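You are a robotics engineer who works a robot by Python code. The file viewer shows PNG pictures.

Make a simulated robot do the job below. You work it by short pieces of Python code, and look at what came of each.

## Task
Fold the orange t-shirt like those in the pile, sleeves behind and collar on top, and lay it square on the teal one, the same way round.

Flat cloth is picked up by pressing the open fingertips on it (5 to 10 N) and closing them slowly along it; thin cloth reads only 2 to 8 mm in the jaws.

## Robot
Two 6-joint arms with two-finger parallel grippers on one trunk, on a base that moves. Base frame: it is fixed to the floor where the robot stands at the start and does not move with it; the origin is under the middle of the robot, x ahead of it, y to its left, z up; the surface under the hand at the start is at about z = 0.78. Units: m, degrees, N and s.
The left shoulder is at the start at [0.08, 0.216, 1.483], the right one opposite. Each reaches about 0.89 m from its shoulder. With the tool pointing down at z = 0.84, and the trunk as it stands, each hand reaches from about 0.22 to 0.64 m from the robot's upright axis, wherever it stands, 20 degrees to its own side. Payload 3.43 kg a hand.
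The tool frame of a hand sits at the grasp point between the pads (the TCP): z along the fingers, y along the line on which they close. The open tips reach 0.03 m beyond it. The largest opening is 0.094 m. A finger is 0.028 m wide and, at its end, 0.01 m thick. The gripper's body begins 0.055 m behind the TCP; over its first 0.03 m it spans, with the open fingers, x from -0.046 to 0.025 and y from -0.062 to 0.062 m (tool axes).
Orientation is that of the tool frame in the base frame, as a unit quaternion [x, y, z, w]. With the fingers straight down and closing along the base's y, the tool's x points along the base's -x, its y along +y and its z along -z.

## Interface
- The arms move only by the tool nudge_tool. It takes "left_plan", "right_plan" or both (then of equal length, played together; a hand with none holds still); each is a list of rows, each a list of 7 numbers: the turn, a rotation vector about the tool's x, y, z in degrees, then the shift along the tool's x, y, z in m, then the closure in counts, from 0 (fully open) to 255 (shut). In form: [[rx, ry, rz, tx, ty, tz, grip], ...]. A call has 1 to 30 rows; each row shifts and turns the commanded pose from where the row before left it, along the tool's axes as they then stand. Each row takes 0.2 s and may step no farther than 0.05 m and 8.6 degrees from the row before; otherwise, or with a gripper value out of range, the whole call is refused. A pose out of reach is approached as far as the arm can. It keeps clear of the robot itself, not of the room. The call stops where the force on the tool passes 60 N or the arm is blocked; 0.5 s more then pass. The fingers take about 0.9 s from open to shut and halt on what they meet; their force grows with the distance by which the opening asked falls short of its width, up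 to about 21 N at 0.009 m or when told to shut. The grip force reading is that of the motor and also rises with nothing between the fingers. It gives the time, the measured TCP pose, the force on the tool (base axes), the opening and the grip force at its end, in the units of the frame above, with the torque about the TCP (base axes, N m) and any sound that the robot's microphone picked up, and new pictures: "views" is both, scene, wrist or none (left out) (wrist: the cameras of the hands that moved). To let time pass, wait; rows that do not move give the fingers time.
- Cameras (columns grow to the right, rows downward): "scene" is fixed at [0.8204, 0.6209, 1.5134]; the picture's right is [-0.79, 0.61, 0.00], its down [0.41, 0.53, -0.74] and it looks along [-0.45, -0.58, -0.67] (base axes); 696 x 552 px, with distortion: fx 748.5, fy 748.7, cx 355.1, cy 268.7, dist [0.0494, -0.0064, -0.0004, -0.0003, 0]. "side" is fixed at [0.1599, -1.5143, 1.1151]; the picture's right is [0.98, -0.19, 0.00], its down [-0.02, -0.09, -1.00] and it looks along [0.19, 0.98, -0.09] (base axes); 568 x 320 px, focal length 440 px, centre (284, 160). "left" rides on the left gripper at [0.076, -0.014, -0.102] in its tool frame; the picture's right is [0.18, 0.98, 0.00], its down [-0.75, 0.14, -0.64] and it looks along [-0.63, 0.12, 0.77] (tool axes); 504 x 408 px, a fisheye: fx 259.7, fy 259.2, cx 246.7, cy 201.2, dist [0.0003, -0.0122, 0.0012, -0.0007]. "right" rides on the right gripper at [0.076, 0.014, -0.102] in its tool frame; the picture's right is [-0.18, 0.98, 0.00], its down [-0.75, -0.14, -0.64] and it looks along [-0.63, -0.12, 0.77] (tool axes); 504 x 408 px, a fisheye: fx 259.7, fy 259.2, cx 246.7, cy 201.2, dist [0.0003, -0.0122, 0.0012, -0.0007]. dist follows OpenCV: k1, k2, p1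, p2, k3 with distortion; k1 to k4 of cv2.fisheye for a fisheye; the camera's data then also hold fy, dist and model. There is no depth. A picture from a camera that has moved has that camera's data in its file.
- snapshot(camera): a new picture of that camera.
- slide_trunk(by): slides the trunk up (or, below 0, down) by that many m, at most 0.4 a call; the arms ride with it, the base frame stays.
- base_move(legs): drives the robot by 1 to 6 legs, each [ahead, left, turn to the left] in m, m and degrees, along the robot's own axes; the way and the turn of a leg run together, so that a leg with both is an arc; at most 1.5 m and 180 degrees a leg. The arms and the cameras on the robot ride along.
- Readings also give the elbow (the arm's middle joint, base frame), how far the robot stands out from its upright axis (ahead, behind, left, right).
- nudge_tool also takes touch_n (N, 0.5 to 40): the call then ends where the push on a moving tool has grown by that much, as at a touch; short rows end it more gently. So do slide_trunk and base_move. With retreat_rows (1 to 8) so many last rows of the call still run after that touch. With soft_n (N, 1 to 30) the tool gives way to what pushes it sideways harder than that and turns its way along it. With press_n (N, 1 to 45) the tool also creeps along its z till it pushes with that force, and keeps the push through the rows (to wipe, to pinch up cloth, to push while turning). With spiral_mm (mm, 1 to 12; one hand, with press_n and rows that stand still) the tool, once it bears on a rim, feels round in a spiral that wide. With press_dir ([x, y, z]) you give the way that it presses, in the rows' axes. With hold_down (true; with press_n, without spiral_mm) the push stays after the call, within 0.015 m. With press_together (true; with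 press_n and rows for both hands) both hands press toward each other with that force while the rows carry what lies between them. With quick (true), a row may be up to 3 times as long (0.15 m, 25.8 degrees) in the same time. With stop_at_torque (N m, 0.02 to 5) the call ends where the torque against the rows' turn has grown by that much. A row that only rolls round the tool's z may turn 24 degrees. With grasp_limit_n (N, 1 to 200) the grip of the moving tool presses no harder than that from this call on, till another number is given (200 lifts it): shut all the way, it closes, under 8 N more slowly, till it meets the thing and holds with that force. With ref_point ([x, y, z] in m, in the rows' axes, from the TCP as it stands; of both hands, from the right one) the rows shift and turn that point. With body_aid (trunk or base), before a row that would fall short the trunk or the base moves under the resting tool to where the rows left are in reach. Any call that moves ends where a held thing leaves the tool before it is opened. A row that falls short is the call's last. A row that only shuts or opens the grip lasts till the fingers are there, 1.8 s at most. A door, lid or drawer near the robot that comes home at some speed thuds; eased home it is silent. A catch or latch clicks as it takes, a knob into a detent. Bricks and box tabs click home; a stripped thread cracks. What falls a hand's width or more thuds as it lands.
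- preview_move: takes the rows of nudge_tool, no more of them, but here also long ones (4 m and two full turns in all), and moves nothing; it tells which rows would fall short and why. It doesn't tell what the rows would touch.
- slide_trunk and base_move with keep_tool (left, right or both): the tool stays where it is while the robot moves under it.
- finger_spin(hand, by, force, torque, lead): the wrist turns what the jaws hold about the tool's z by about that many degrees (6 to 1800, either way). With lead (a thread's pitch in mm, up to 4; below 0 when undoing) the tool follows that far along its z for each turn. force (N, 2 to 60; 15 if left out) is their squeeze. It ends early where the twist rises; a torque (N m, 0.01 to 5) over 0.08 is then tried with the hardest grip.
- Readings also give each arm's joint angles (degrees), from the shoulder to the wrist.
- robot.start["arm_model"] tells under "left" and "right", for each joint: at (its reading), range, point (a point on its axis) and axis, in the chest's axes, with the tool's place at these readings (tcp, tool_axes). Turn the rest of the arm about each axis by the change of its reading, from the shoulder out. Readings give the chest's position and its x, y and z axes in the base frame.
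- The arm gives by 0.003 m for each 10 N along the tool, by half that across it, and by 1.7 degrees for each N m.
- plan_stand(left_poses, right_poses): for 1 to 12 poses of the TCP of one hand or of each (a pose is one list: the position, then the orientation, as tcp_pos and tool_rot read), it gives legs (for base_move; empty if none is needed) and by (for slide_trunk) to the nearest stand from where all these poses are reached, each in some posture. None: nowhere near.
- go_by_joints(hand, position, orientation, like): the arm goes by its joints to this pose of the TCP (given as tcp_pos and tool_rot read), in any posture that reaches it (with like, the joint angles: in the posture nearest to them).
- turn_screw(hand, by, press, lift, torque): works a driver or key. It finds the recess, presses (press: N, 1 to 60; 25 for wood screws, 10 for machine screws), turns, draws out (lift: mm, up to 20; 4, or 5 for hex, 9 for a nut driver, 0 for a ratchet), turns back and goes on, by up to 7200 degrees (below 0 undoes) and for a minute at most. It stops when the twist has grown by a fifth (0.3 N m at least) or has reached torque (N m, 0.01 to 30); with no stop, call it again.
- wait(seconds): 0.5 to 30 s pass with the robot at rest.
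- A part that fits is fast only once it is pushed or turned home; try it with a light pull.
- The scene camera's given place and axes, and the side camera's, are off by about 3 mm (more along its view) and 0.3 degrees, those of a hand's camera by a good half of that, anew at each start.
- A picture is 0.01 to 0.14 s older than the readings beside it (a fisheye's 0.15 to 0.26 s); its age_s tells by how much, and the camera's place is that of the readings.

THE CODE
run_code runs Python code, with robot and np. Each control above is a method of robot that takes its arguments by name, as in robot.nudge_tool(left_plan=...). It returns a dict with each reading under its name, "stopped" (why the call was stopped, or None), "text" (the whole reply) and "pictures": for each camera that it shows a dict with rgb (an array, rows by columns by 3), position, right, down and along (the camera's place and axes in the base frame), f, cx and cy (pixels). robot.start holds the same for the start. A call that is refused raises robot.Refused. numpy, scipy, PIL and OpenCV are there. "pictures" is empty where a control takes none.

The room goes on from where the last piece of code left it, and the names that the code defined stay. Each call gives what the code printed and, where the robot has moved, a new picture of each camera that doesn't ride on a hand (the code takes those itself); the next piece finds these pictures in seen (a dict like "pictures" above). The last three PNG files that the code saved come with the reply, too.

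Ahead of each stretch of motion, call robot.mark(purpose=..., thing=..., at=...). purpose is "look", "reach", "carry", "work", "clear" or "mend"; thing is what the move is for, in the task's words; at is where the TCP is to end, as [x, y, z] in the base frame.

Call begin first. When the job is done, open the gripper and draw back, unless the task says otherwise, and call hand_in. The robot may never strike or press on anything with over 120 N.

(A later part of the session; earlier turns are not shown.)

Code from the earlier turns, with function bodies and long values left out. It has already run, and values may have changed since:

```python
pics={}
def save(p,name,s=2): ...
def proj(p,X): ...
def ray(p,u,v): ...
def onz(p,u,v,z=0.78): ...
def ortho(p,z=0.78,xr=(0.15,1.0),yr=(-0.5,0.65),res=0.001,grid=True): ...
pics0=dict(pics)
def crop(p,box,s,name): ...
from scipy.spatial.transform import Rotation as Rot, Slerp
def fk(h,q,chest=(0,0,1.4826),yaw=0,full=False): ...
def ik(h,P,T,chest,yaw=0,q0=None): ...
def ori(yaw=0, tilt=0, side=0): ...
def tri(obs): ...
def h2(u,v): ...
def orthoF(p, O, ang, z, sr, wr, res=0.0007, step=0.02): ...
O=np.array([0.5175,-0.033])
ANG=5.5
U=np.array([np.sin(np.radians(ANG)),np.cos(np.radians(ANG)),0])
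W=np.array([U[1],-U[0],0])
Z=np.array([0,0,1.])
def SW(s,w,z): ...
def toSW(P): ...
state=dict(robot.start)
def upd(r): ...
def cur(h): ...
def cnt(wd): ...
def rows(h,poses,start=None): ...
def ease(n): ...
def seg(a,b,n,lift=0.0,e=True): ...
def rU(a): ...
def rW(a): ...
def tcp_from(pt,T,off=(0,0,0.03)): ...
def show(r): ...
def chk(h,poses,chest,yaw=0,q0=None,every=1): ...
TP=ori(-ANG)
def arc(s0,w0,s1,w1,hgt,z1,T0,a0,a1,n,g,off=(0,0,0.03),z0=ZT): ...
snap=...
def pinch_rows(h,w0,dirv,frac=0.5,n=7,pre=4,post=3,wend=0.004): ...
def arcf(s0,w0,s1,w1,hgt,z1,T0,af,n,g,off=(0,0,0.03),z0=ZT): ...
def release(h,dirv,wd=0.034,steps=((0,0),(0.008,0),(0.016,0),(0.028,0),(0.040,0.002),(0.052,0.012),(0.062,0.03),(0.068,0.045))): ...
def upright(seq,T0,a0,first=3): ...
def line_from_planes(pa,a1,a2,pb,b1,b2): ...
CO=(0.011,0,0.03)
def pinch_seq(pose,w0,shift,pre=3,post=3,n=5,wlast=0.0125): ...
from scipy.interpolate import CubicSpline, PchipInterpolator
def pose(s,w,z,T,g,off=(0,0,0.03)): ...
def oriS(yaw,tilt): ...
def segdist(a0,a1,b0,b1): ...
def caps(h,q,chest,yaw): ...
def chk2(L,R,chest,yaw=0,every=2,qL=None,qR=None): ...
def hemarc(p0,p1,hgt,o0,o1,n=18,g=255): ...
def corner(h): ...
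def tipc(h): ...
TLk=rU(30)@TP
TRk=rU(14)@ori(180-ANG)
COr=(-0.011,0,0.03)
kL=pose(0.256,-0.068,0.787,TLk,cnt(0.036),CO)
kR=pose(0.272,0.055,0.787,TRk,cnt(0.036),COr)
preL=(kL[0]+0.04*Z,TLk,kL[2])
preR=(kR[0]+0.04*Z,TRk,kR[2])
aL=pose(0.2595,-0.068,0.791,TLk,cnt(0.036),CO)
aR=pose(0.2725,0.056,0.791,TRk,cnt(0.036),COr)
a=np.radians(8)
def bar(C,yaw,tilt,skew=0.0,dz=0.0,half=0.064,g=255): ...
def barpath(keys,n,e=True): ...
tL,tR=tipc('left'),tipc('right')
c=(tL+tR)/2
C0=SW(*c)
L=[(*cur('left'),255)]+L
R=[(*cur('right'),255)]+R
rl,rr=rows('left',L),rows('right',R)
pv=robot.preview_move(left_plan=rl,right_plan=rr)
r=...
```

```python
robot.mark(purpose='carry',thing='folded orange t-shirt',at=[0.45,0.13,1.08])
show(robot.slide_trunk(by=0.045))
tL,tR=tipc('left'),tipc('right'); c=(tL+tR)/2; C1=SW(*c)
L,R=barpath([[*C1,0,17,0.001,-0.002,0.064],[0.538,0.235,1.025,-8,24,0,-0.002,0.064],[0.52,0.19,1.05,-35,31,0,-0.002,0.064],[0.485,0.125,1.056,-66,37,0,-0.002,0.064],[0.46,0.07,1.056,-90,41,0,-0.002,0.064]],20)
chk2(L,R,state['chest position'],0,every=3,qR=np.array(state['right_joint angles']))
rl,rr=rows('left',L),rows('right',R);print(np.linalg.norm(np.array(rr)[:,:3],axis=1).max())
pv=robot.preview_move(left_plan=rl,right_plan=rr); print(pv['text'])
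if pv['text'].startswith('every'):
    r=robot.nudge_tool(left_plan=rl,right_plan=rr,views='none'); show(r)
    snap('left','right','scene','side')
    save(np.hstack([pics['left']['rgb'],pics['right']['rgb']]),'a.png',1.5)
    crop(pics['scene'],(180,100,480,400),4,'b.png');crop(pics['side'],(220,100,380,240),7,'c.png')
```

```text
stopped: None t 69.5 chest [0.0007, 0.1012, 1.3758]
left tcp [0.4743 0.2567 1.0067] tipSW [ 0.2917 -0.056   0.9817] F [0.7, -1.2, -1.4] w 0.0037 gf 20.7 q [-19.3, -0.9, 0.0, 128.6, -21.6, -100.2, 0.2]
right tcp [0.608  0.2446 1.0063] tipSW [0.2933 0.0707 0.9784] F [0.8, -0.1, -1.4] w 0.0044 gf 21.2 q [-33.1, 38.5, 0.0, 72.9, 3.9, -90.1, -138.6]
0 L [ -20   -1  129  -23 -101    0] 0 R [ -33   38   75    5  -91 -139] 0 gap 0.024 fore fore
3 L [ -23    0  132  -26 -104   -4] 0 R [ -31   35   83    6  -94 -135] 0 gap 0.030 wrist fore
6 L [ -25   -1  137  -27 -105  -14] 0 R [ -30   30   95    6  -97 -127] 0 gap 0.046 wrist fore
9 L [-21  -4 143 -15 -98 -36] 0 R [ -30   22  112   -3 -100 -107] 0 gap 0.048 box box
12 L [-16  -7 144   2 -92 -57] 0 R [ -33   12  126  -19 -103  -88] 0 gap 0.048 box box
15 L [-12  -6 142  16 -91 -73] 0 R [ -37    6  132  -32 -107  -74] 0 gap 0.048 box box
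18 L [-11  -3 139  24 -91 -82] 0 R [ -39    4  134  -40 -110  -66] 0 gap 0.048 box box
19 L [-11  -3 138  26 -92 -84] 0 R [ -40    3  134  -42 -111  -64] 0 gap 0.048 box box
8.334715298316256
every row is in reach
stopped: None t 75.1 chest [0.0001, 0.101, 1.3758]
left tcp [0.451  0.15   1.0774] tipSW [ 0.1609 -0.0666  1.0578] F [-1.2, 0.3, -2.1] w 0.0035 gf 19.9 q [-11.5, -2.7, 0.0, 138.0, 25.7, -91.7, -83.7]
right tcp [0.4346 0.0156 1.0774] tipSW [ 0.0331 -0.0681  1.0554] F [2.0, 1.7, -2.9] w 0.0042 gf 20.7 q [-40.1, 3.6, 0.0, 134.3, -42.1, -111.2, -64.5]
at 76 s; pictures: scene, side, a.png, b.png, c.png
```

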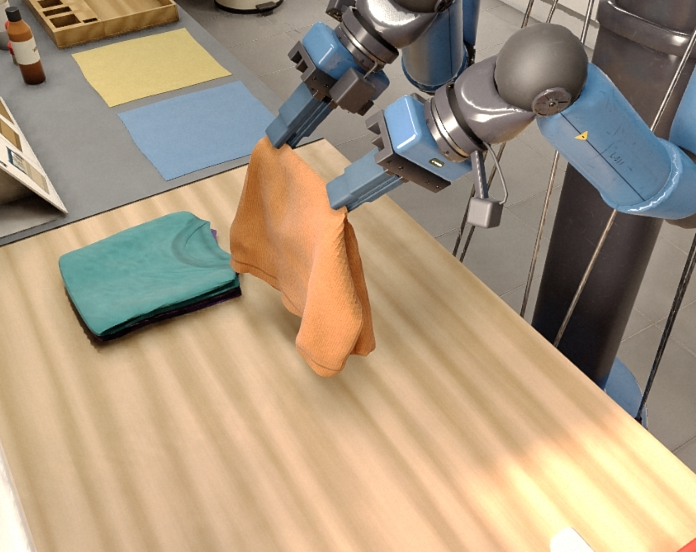

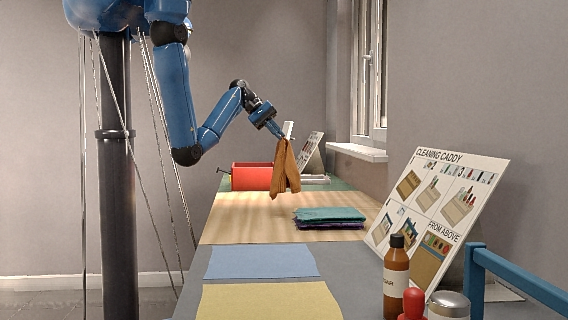

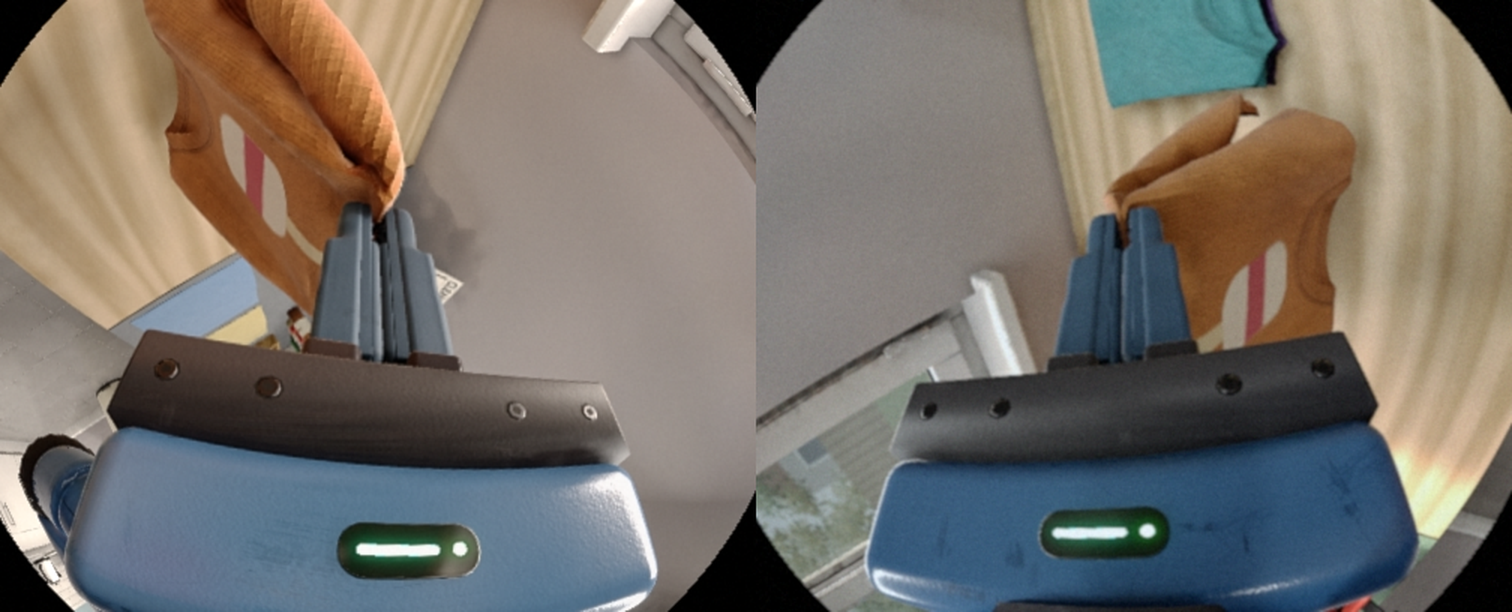

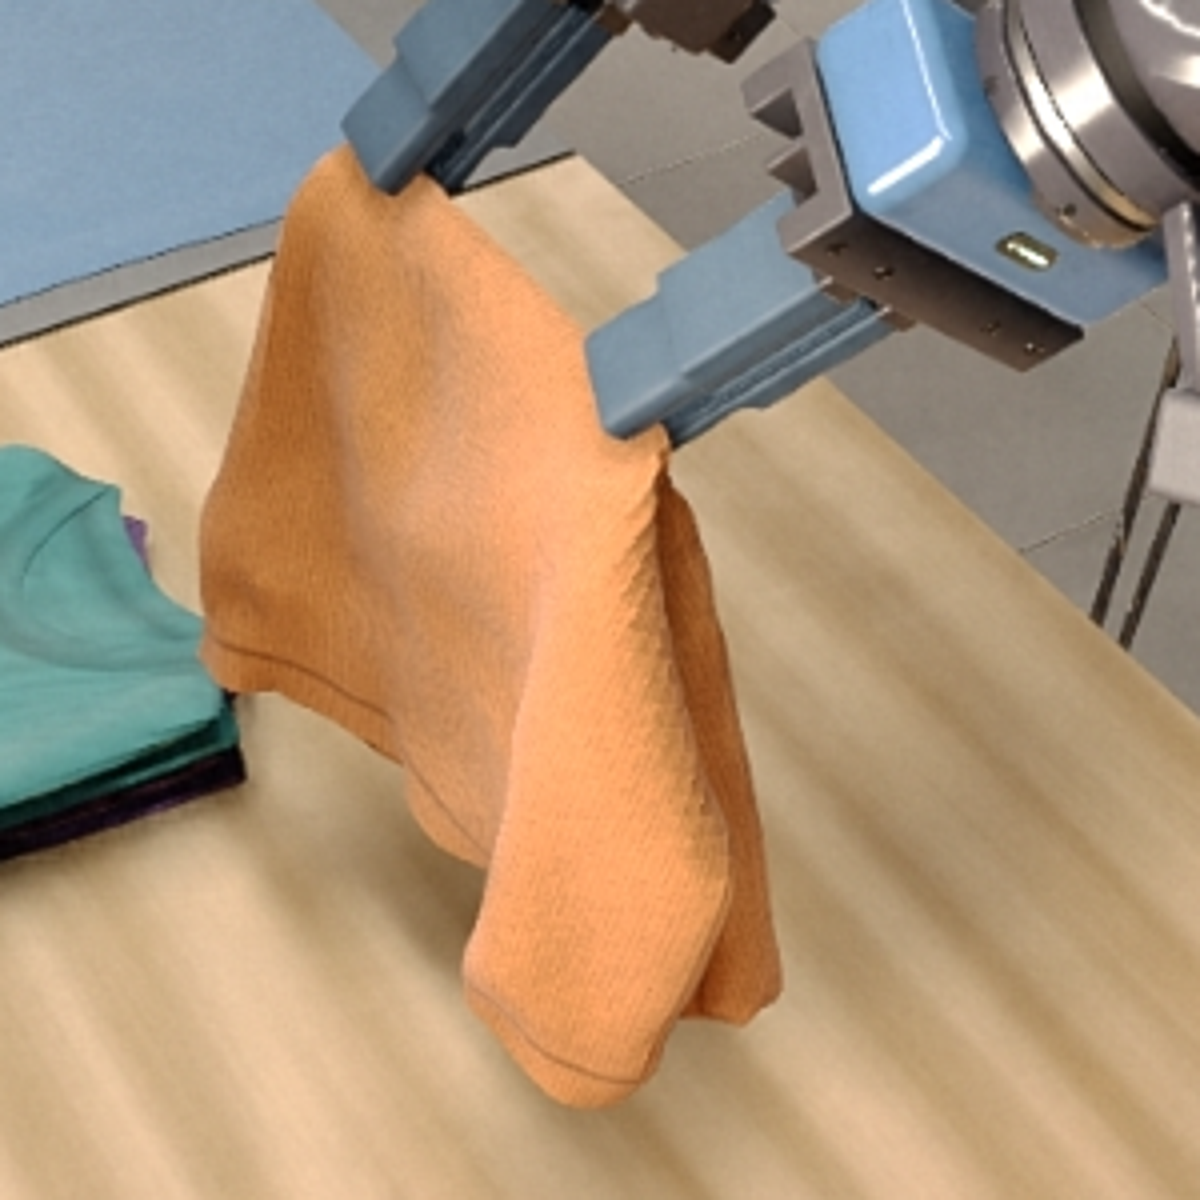

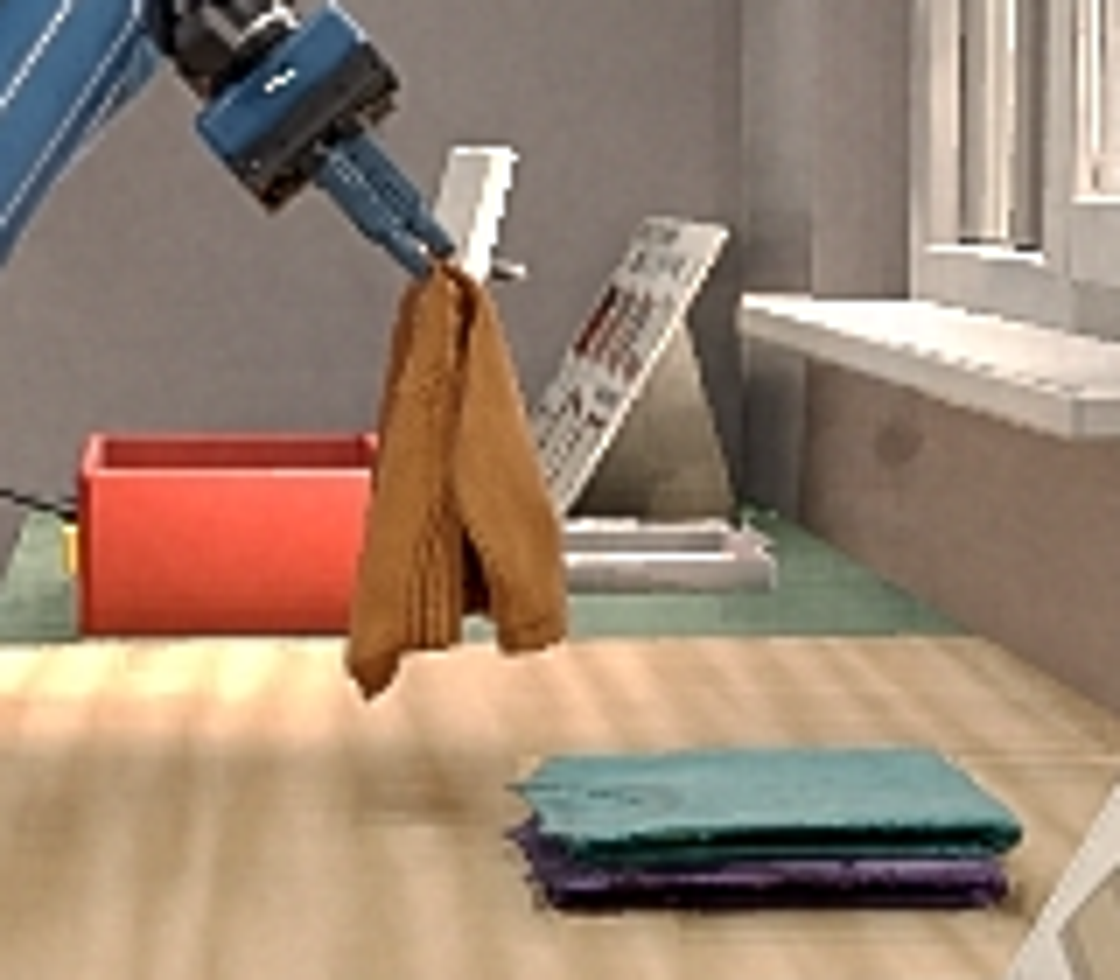

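```python
crop(pics['right'],(200,20,430,250),5,'a.png');crop(pics['left'],(70,0,300,230),5,'b.png')
ims=[ortho(pics[c],0.85,(0.34,0.6),(-0.08,0.22),0.0007) for c in ('scene','right','left')]
save(np.hstack(ims),'c.png',1)
```

```text
at 76 s; pictures: a.png, b.png, c.png
```

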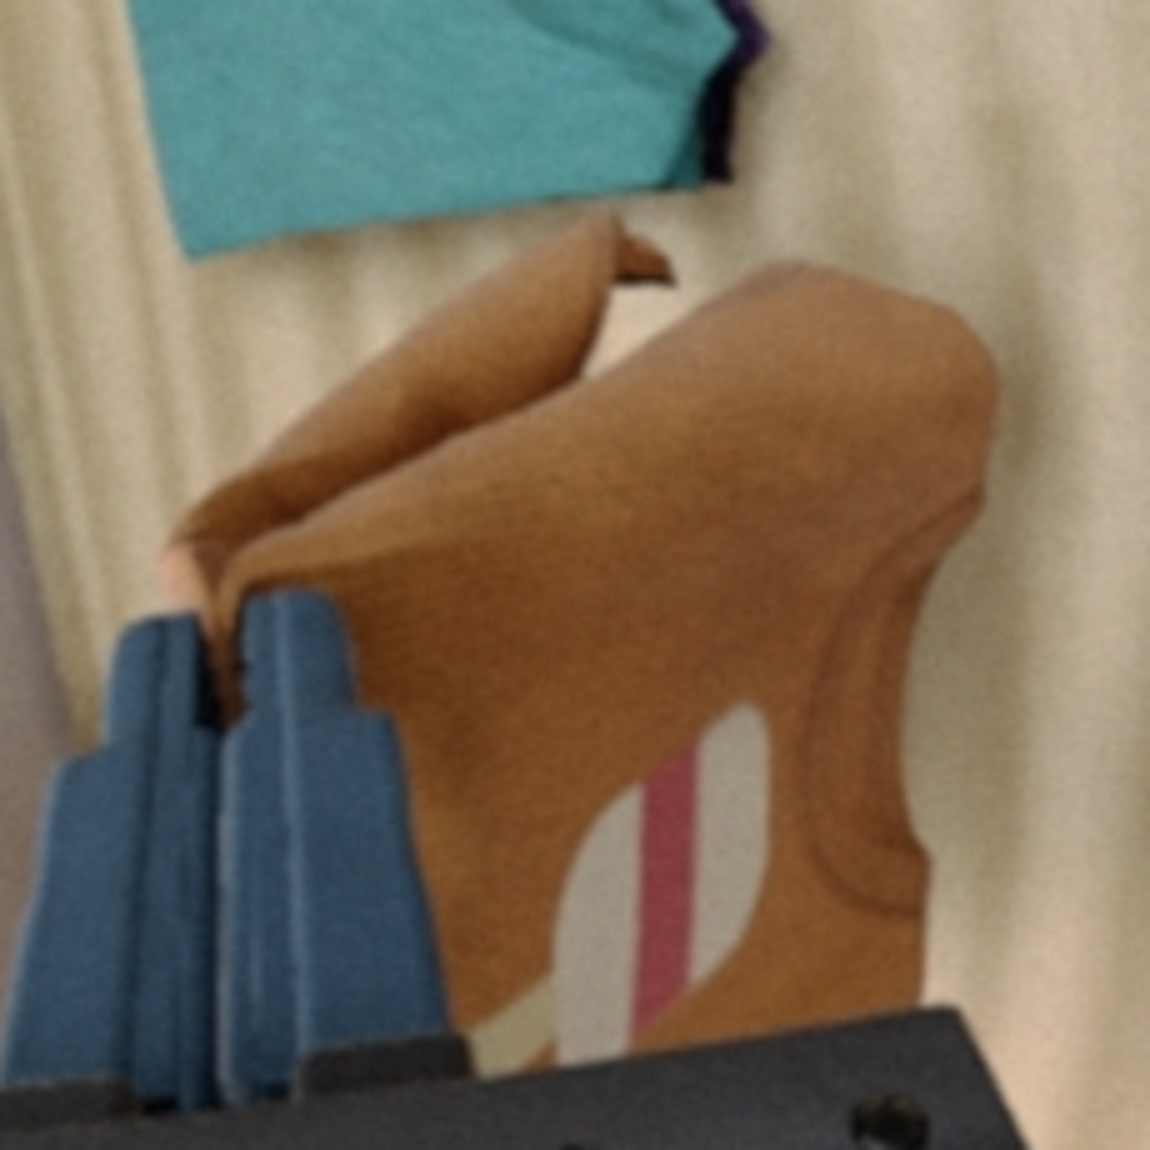

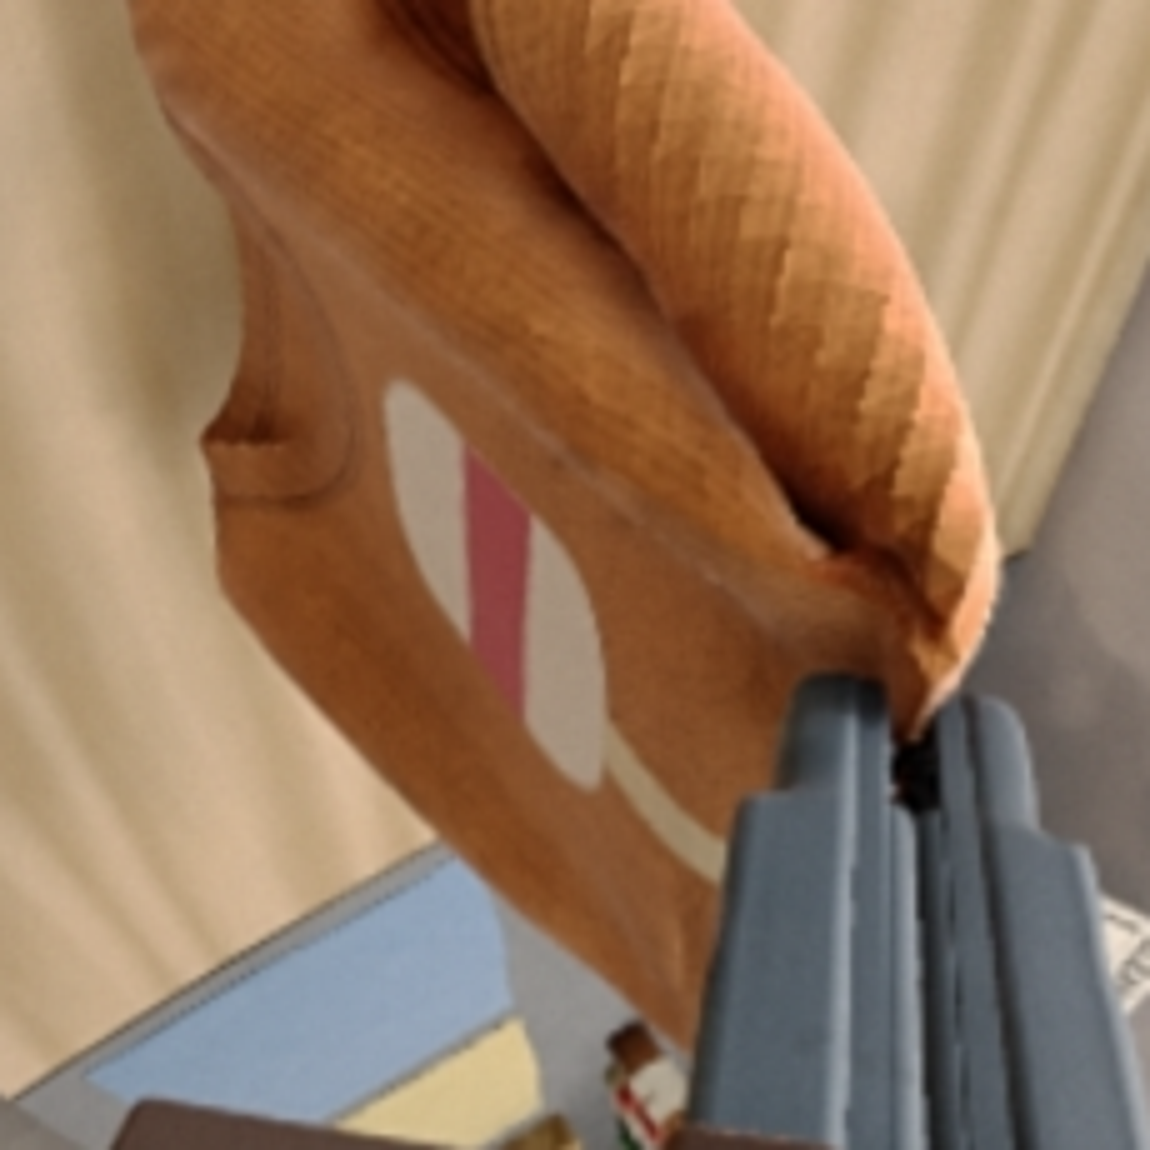

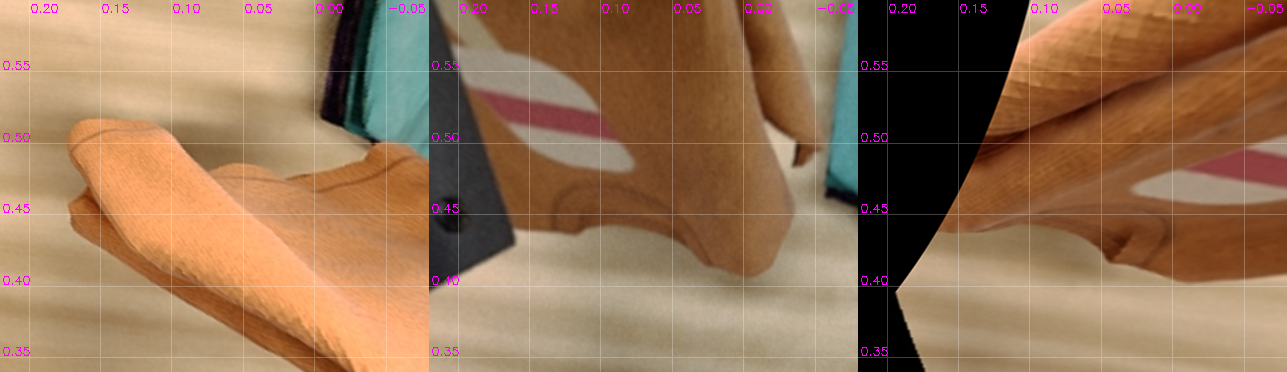

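```python
robot.mark(purpose='carry',thing='folded orange t-shirt',at=[0.44,-0.07,1.077])
r=robot.base_move(legs=[[-0.008,-0.222,0]]); show(r); print(r['robot x, y, heading'])
snap('left','right','scene','side')
save(np.hstack([pics['left']['rgb'],pics['right']['rgb']]),'a.png',1.5)
save(np.hstack([orthoF(p,O,ANG,0.816,(-0.25,0.01),(-0.12,0.22),0.0006,0.02) for p in (pics0['scene'],pics0['right'],pics['scene'])]),'b.png',1)
crop(pics['side'],(220,100,380,240),7,'c.png')
```

```text
stopped: None t 78.3 chest [-0.0079, -0.1141, 1.3758]
left tcp [ 0.4426 -0.0681  1.0767] tipSW [-0.0571 -0.0542  1.0571] F [-2.6, -4.0, -3.3] w 0.0035 gf 20.4 q [-11.5, -2.9, 0.0, 138.1, 25.7, -91.6, -83.7]
right tcp [ 0.4261 -0.2031  1.0771] tipSW [-0.1854 -0.0555  1.0552] F [0.6, 0.4, -2.7] w 0.0042 gf 20.4 q [-39.9, 3.4, 0.0, 134.6, -41.7, -110.8, -64.2]
[-0.008, -0.1168, -0.4]
at 80 s; pictures: scene, side, a.png, b.png, c.png
```

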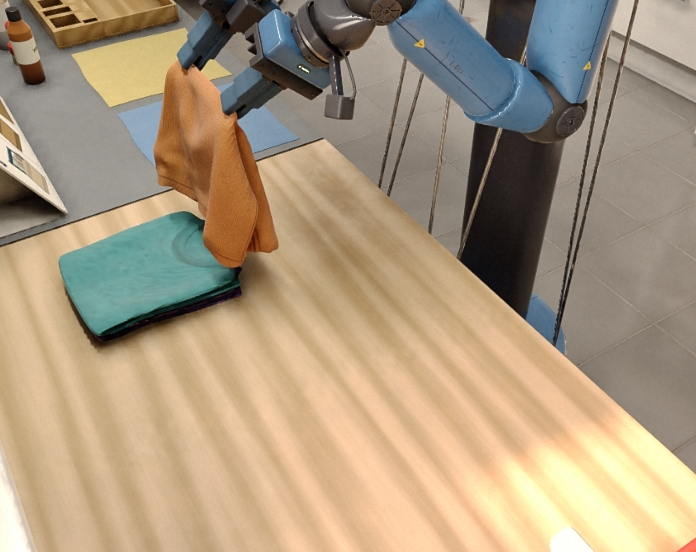

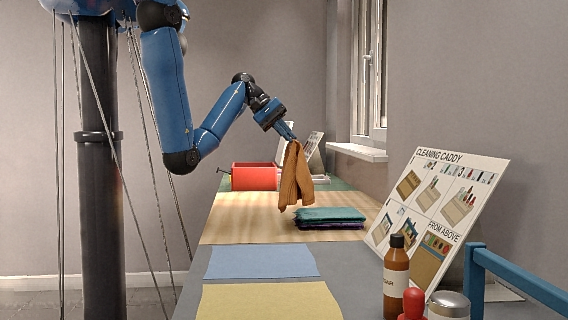

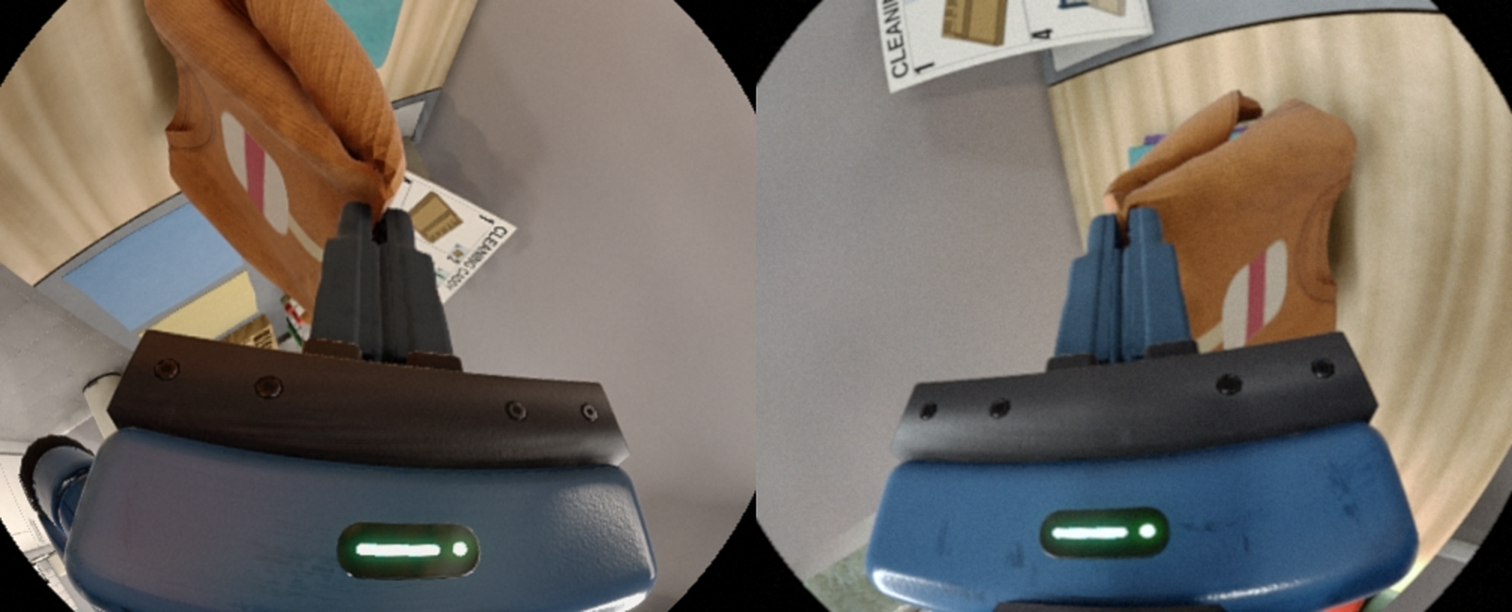

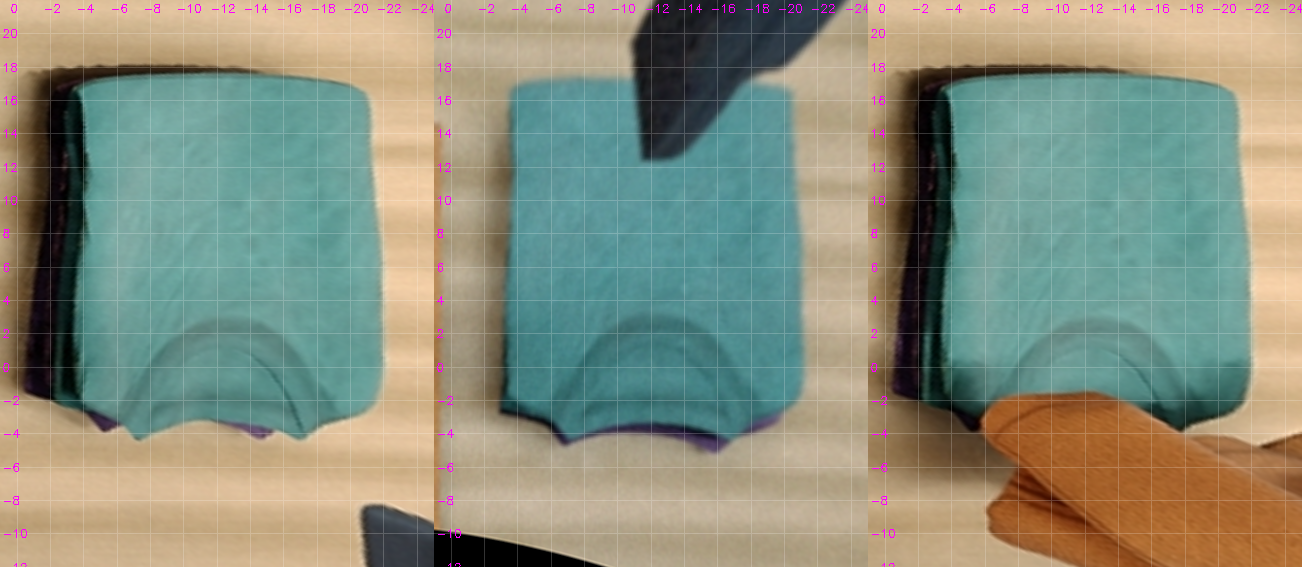

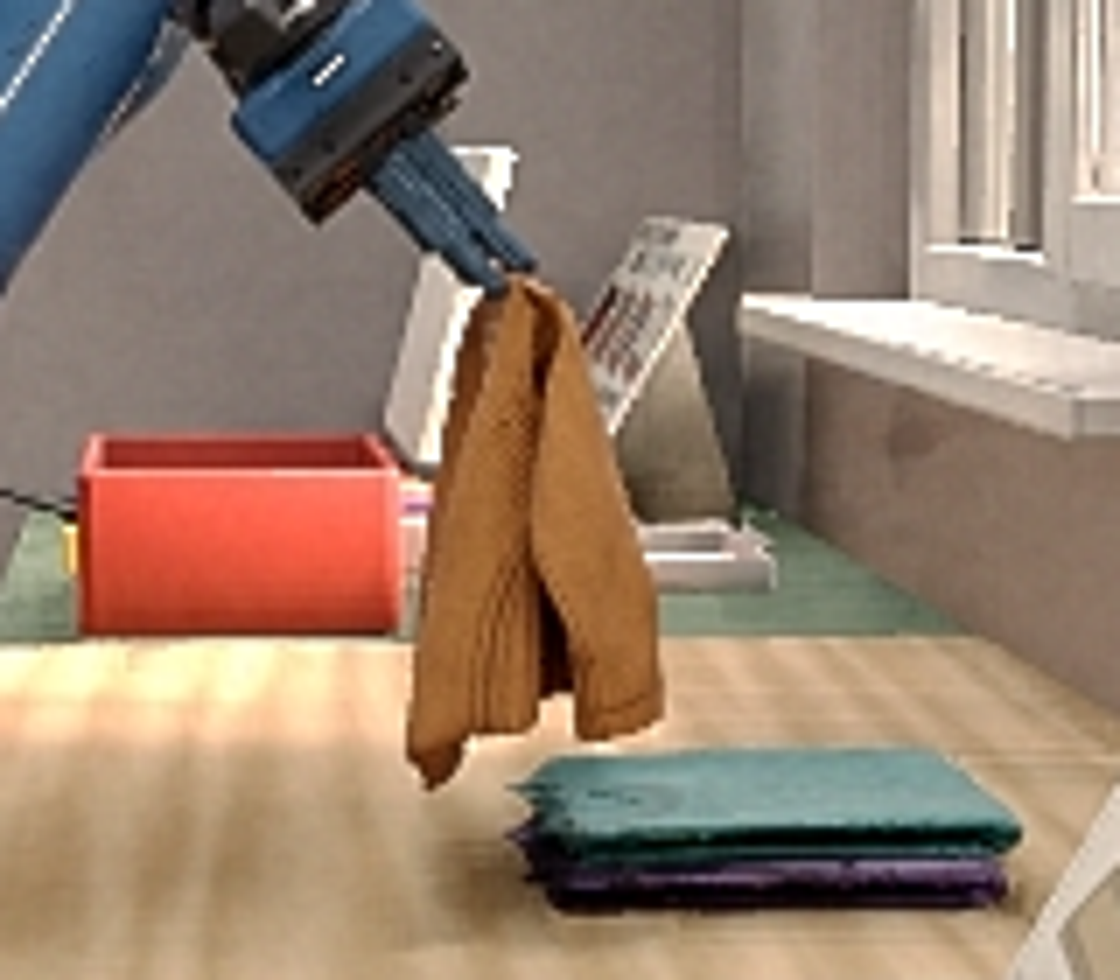

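```python
robot.mark(purpose='carry',thing='folded orange t-shirt onto the teal one',at=SW(-0.06,0.12,0.93).round(3).tolist())
show(robot.slide_trunk(by=-0.025))
tL,tR=tipc('left'),tipc('right'); c=(tL+tR)/2; print(c)
def K(w,z,tilt,s=-0.1245,skew=0.0): return [*SW(s,w,z),-90,tilt,skew,-0.002,0.064]
keys=[K(c[1],c[2],41,c[0]),K(-0.078,1.024,41),K(-0.062,1.010,40),K(-0.020,0.994,37),K(0.030,0.971,32),K(0.078,0.942,26),K(0.115,0.908,20)]
L,R=barpath(keys,18,e=False)
chk2(L,R,state['chest position'],-0.4,every=3,qR=np.array(state['right_joint angles']),qL=np.array(state['left_joint angles']))
rl,rr=rows('left',L),rows('right',R)
pv=robot.preview_move(left_plan=rl,right_plan=rr); print(pv['text'])
if pv['text'].startswith('every'):
    r=robot.nudge_tool(left_plan=rl,right_plan=rr,views='none'); show(r)
    snap('left','right','scene','side')
    save(np.hstack([pics['left']['rgb'],pics['right']['rgb']]),'a.png',1.5)
    crop(pics['scene'],(30,130,300,370),4,'b.png');crop(pics['side'],(250,140,390,240),8,'c.png')
```

```text
stopped: None t 81.0 chest [-0.0086, -0.1177, 1.3511]
left tcp [ 0.4422 -0.0713  1.0527] tipSW [-0.0603 -0.0543  1.0331] F [-2.4, -2.1, 1.2] w 0.0035 gf 19.8 q [-11.5, -2.8, 0.0, 138.1, 25.6, -91.6, -83.7]
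right tcp [ 0.4254 -0.2062  1.0528] tipSW [-0.1885 -0.0559  1.0309] F [1.5, 1.4, -2.3] w 0.0042 gf 20.3 q [-39.9, 3.4, 0.0, 134.6, -41.7, -110.8, -64.3]
[-0.12441407 -0.05510674  1.03196453]
0 L [-12  -5 140  25 -91 -84] 0 R [ -41    2  136  -42 -112  -64] 0 gap 0.048 box box
3 L [-12  -7 140  25 -89 -85] 0 R [ -43    0  136  -43 -111  -62] 0 gap 0.048 box box
6 L [-11  -4 134  26 -89 -85] 0 R [ -38    2  131  -39 -108  -62] 0 gap 0.048 box box
9 L [-10   3 124  27 -89 -86] 0 R [ -32    7  122  -34 -106  -65] 0 gap 0.048 box box
12 L [ -9  12 110  28 -90 -86] 0 R [ -26   14  110  -28 -104  -67] 0 gap 0.048 box box
15 L [ -9  20  94  28 -88 -87] 0 R [ -22   21   96  -24 -101  -68] 0 gap 0.048 box box
17 L [ -9  25  82  29 -86 -88] 0 R [-20  26  85 -21 -98 -68] 0 gap 0.048 box box
every row is in reach
stopped: None t 85.8 chest [-0.0089, -0.1176, 1.3511]
left tcp [ 0.618  -0.0877  0.9329] tipSW [-0.0599  0.1142  0.9085] F [-3.2, -3.7, -1.3] w 0.0035 gf 20.1 q [-8.4, 25.0, 0.0, 82.7, 29.0, -86.3, -88.4]
right tcp [ 0.6048 -0.2238  0.9335] tipSW [-0.1888  0.1152  0.9062] F [0.3, 1.5, -2.2] w 0.004 gf 19.4 q [-19.8, 25.7, 0.0, 85.3, -21.4, -98.0, -68.0]
at 86 s; pictures: scene, side, a.png, b.png, c.png
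```

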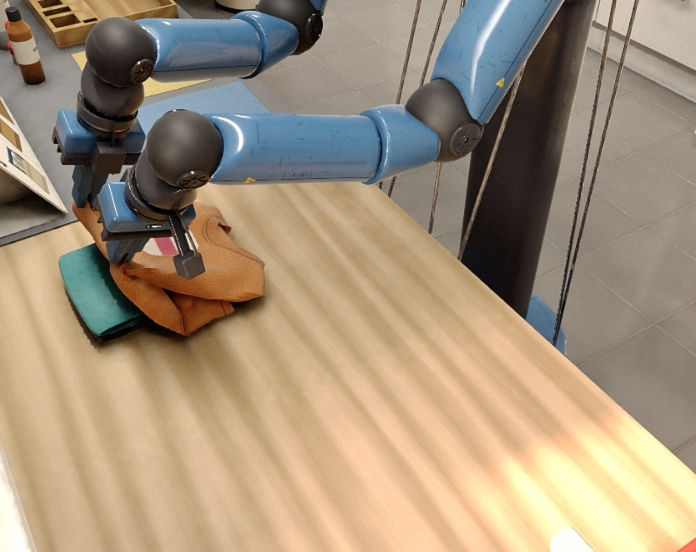

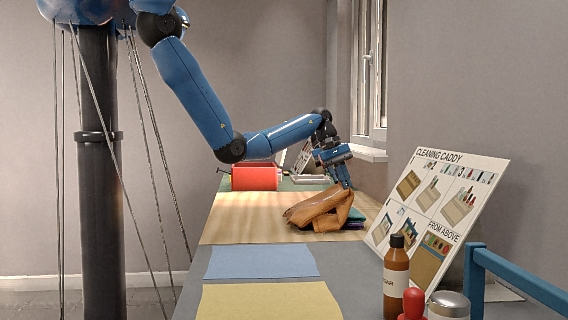

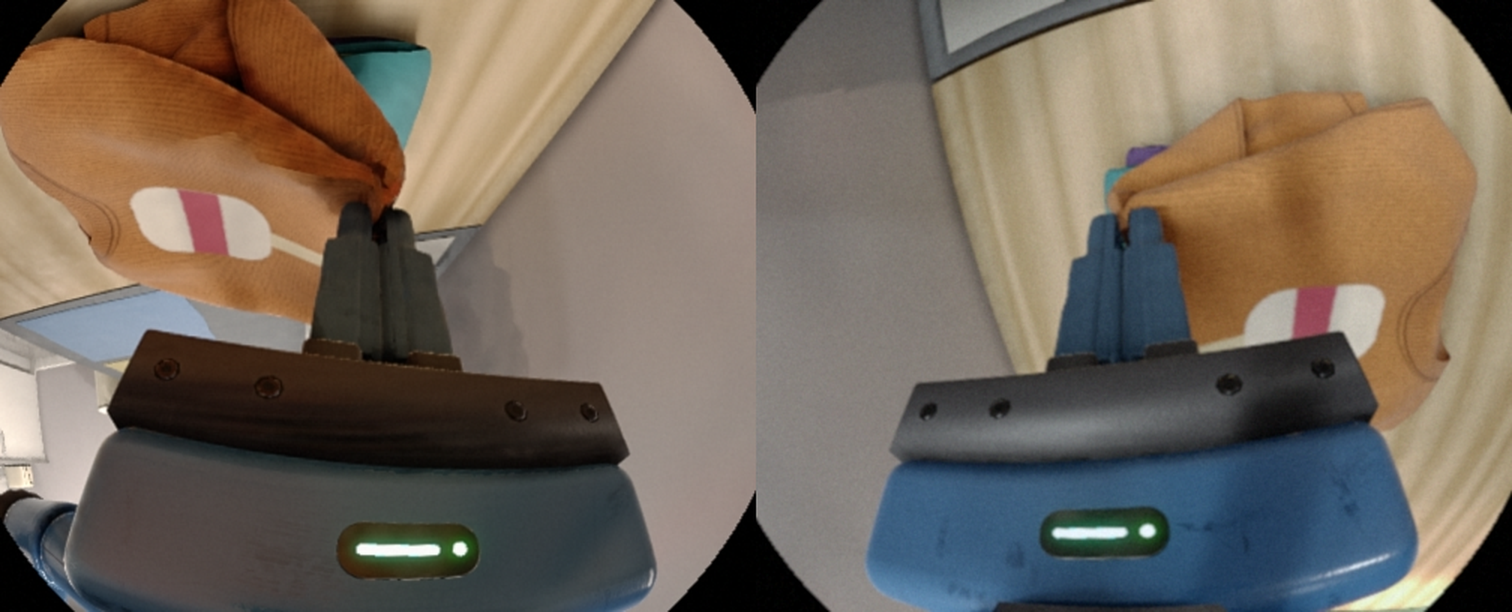

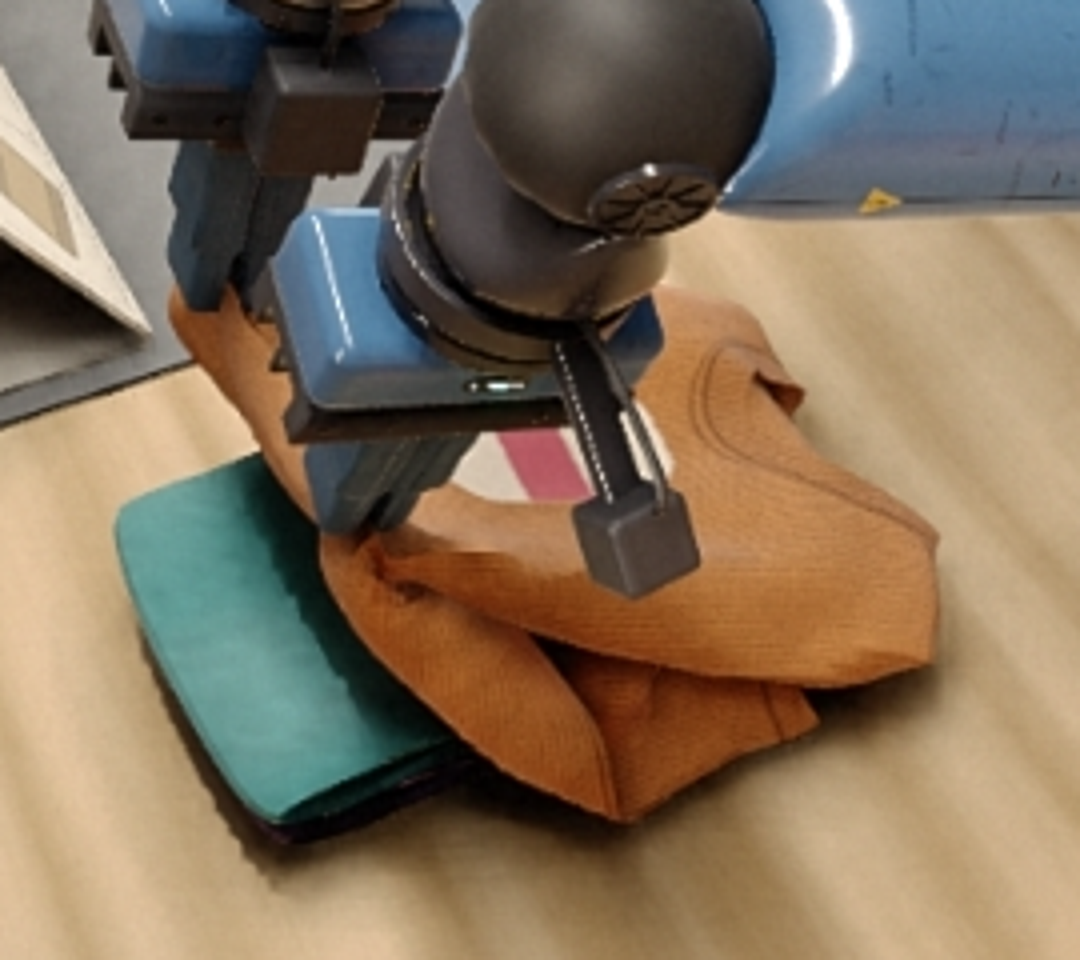

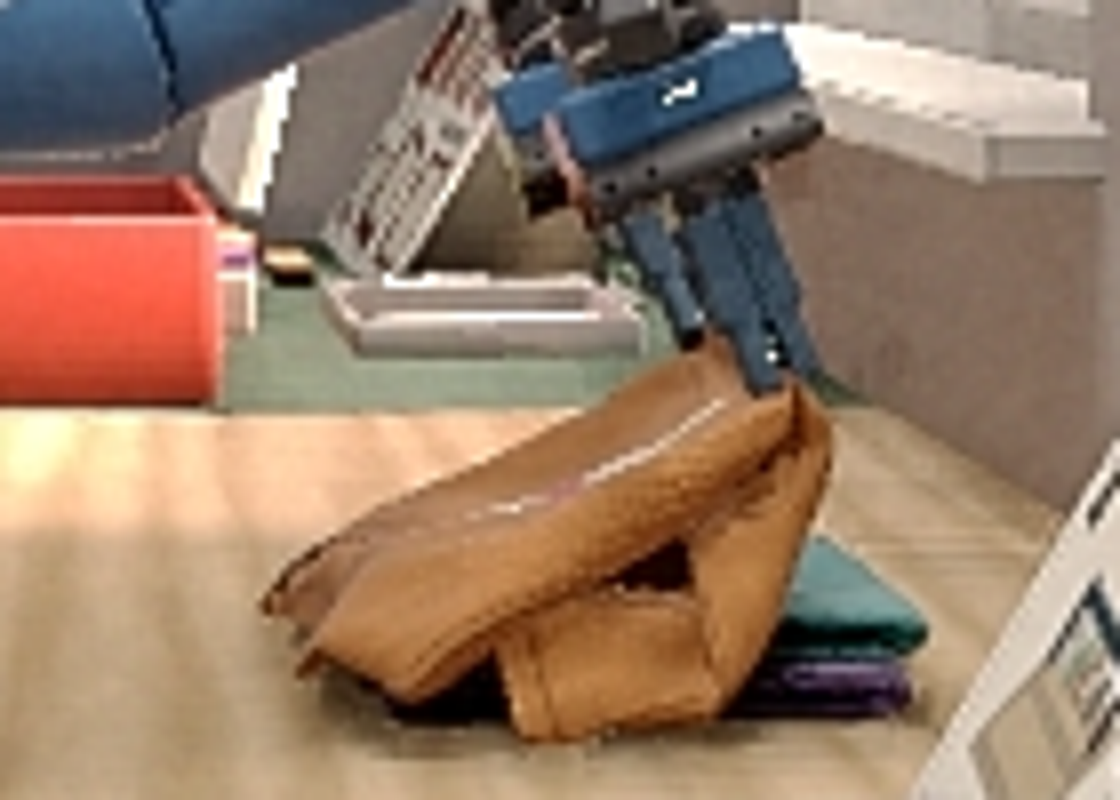

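```python
picsL=dict(pics)
def tq(n,obs): 
    X=tri(obs); print(n,toSW(X).round(3),[np.round(proj(p,X)-np.array(uv),1).tolist() for p,uv in obs])
sc=lambda u,v:(30+(u+.5)/4-.5,130+(v+.5)/4-.5)
sd=lambda u,v:(250+(u+.5)/8-.5,140+(v+.5)/8-.5)
lf=lambda u,v:((u+.5)/1.5-.5,(v+.5)/1.5-.5)
rt=lambda u,v:((u-756+.5)/1.5-.5,(v+.5)/1.5-.5)
tq('left hem corner',[(pics['scene'],sc(820,722)),(pics['left'],lf(84,33))])
tq('right kink',[(pics['side'],sd(720,712)),(pics['right'],rt(1238,99))])
tq('right hem corner',[(pics['side'],sd(522,738)),(pics['right'],rt(1361,93))])
tq('right shoulder low',[(pics['side'],sd(410,702)),(pics['right'],rt(1428,98))])
tq('left collar tip',[(pics['scene'],sc(940,540)),(pics['side'],sd(262,605))])
print('left kink',toSW(onz(pics['scene'],*sc(625,823),0.785)).round(3))
for z in (0.80,0.82,0.84): print('left shoulder',toSW(onz(pics['scene'],*sc(930,663),z)).round(3))
save(np.hstack([orthoF(pics[c],O,ANG,0.83,(-0.3,0.06),(-0.14,0.22),0.0008,0.02) for c in ('scene','right','left')]),'a.png',1)
crop(pics['left'],(0,0,300,220),4,'b.png');crop(pics['right'],(220,40,504,300),4,'c.png')
```

```text
left hem corner [-0.016 -0.008  0.782] [[0.5, -0.6], [1.1, -0.9]]
right kink [-0.238  0.077  0.793] [[0.5, -0.1], [1.6, 0.2]]
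right hem corner [-0.24   0.001  0.785] [[0.1, 0.0], [0.4, 0.1]]
right shoulder low [-0.238 -0.041  0.799] [[0.3, 0.1], [1.0, 0.3]]
left collar tip [-0.06  -0.079  0.798] [[1.1, -0.5], [0.5, 0.1]]
left kink [-0.005  0.068  0.785]
left shoulder [-0.004 -0.044  0.8  ]
left shoulder [ 0.015 -0.036  0.82 ]
left shoulder [ 0.035 -0.028  0.84 ]
at 86 s; pictures: a.png, b.png, c.png
```

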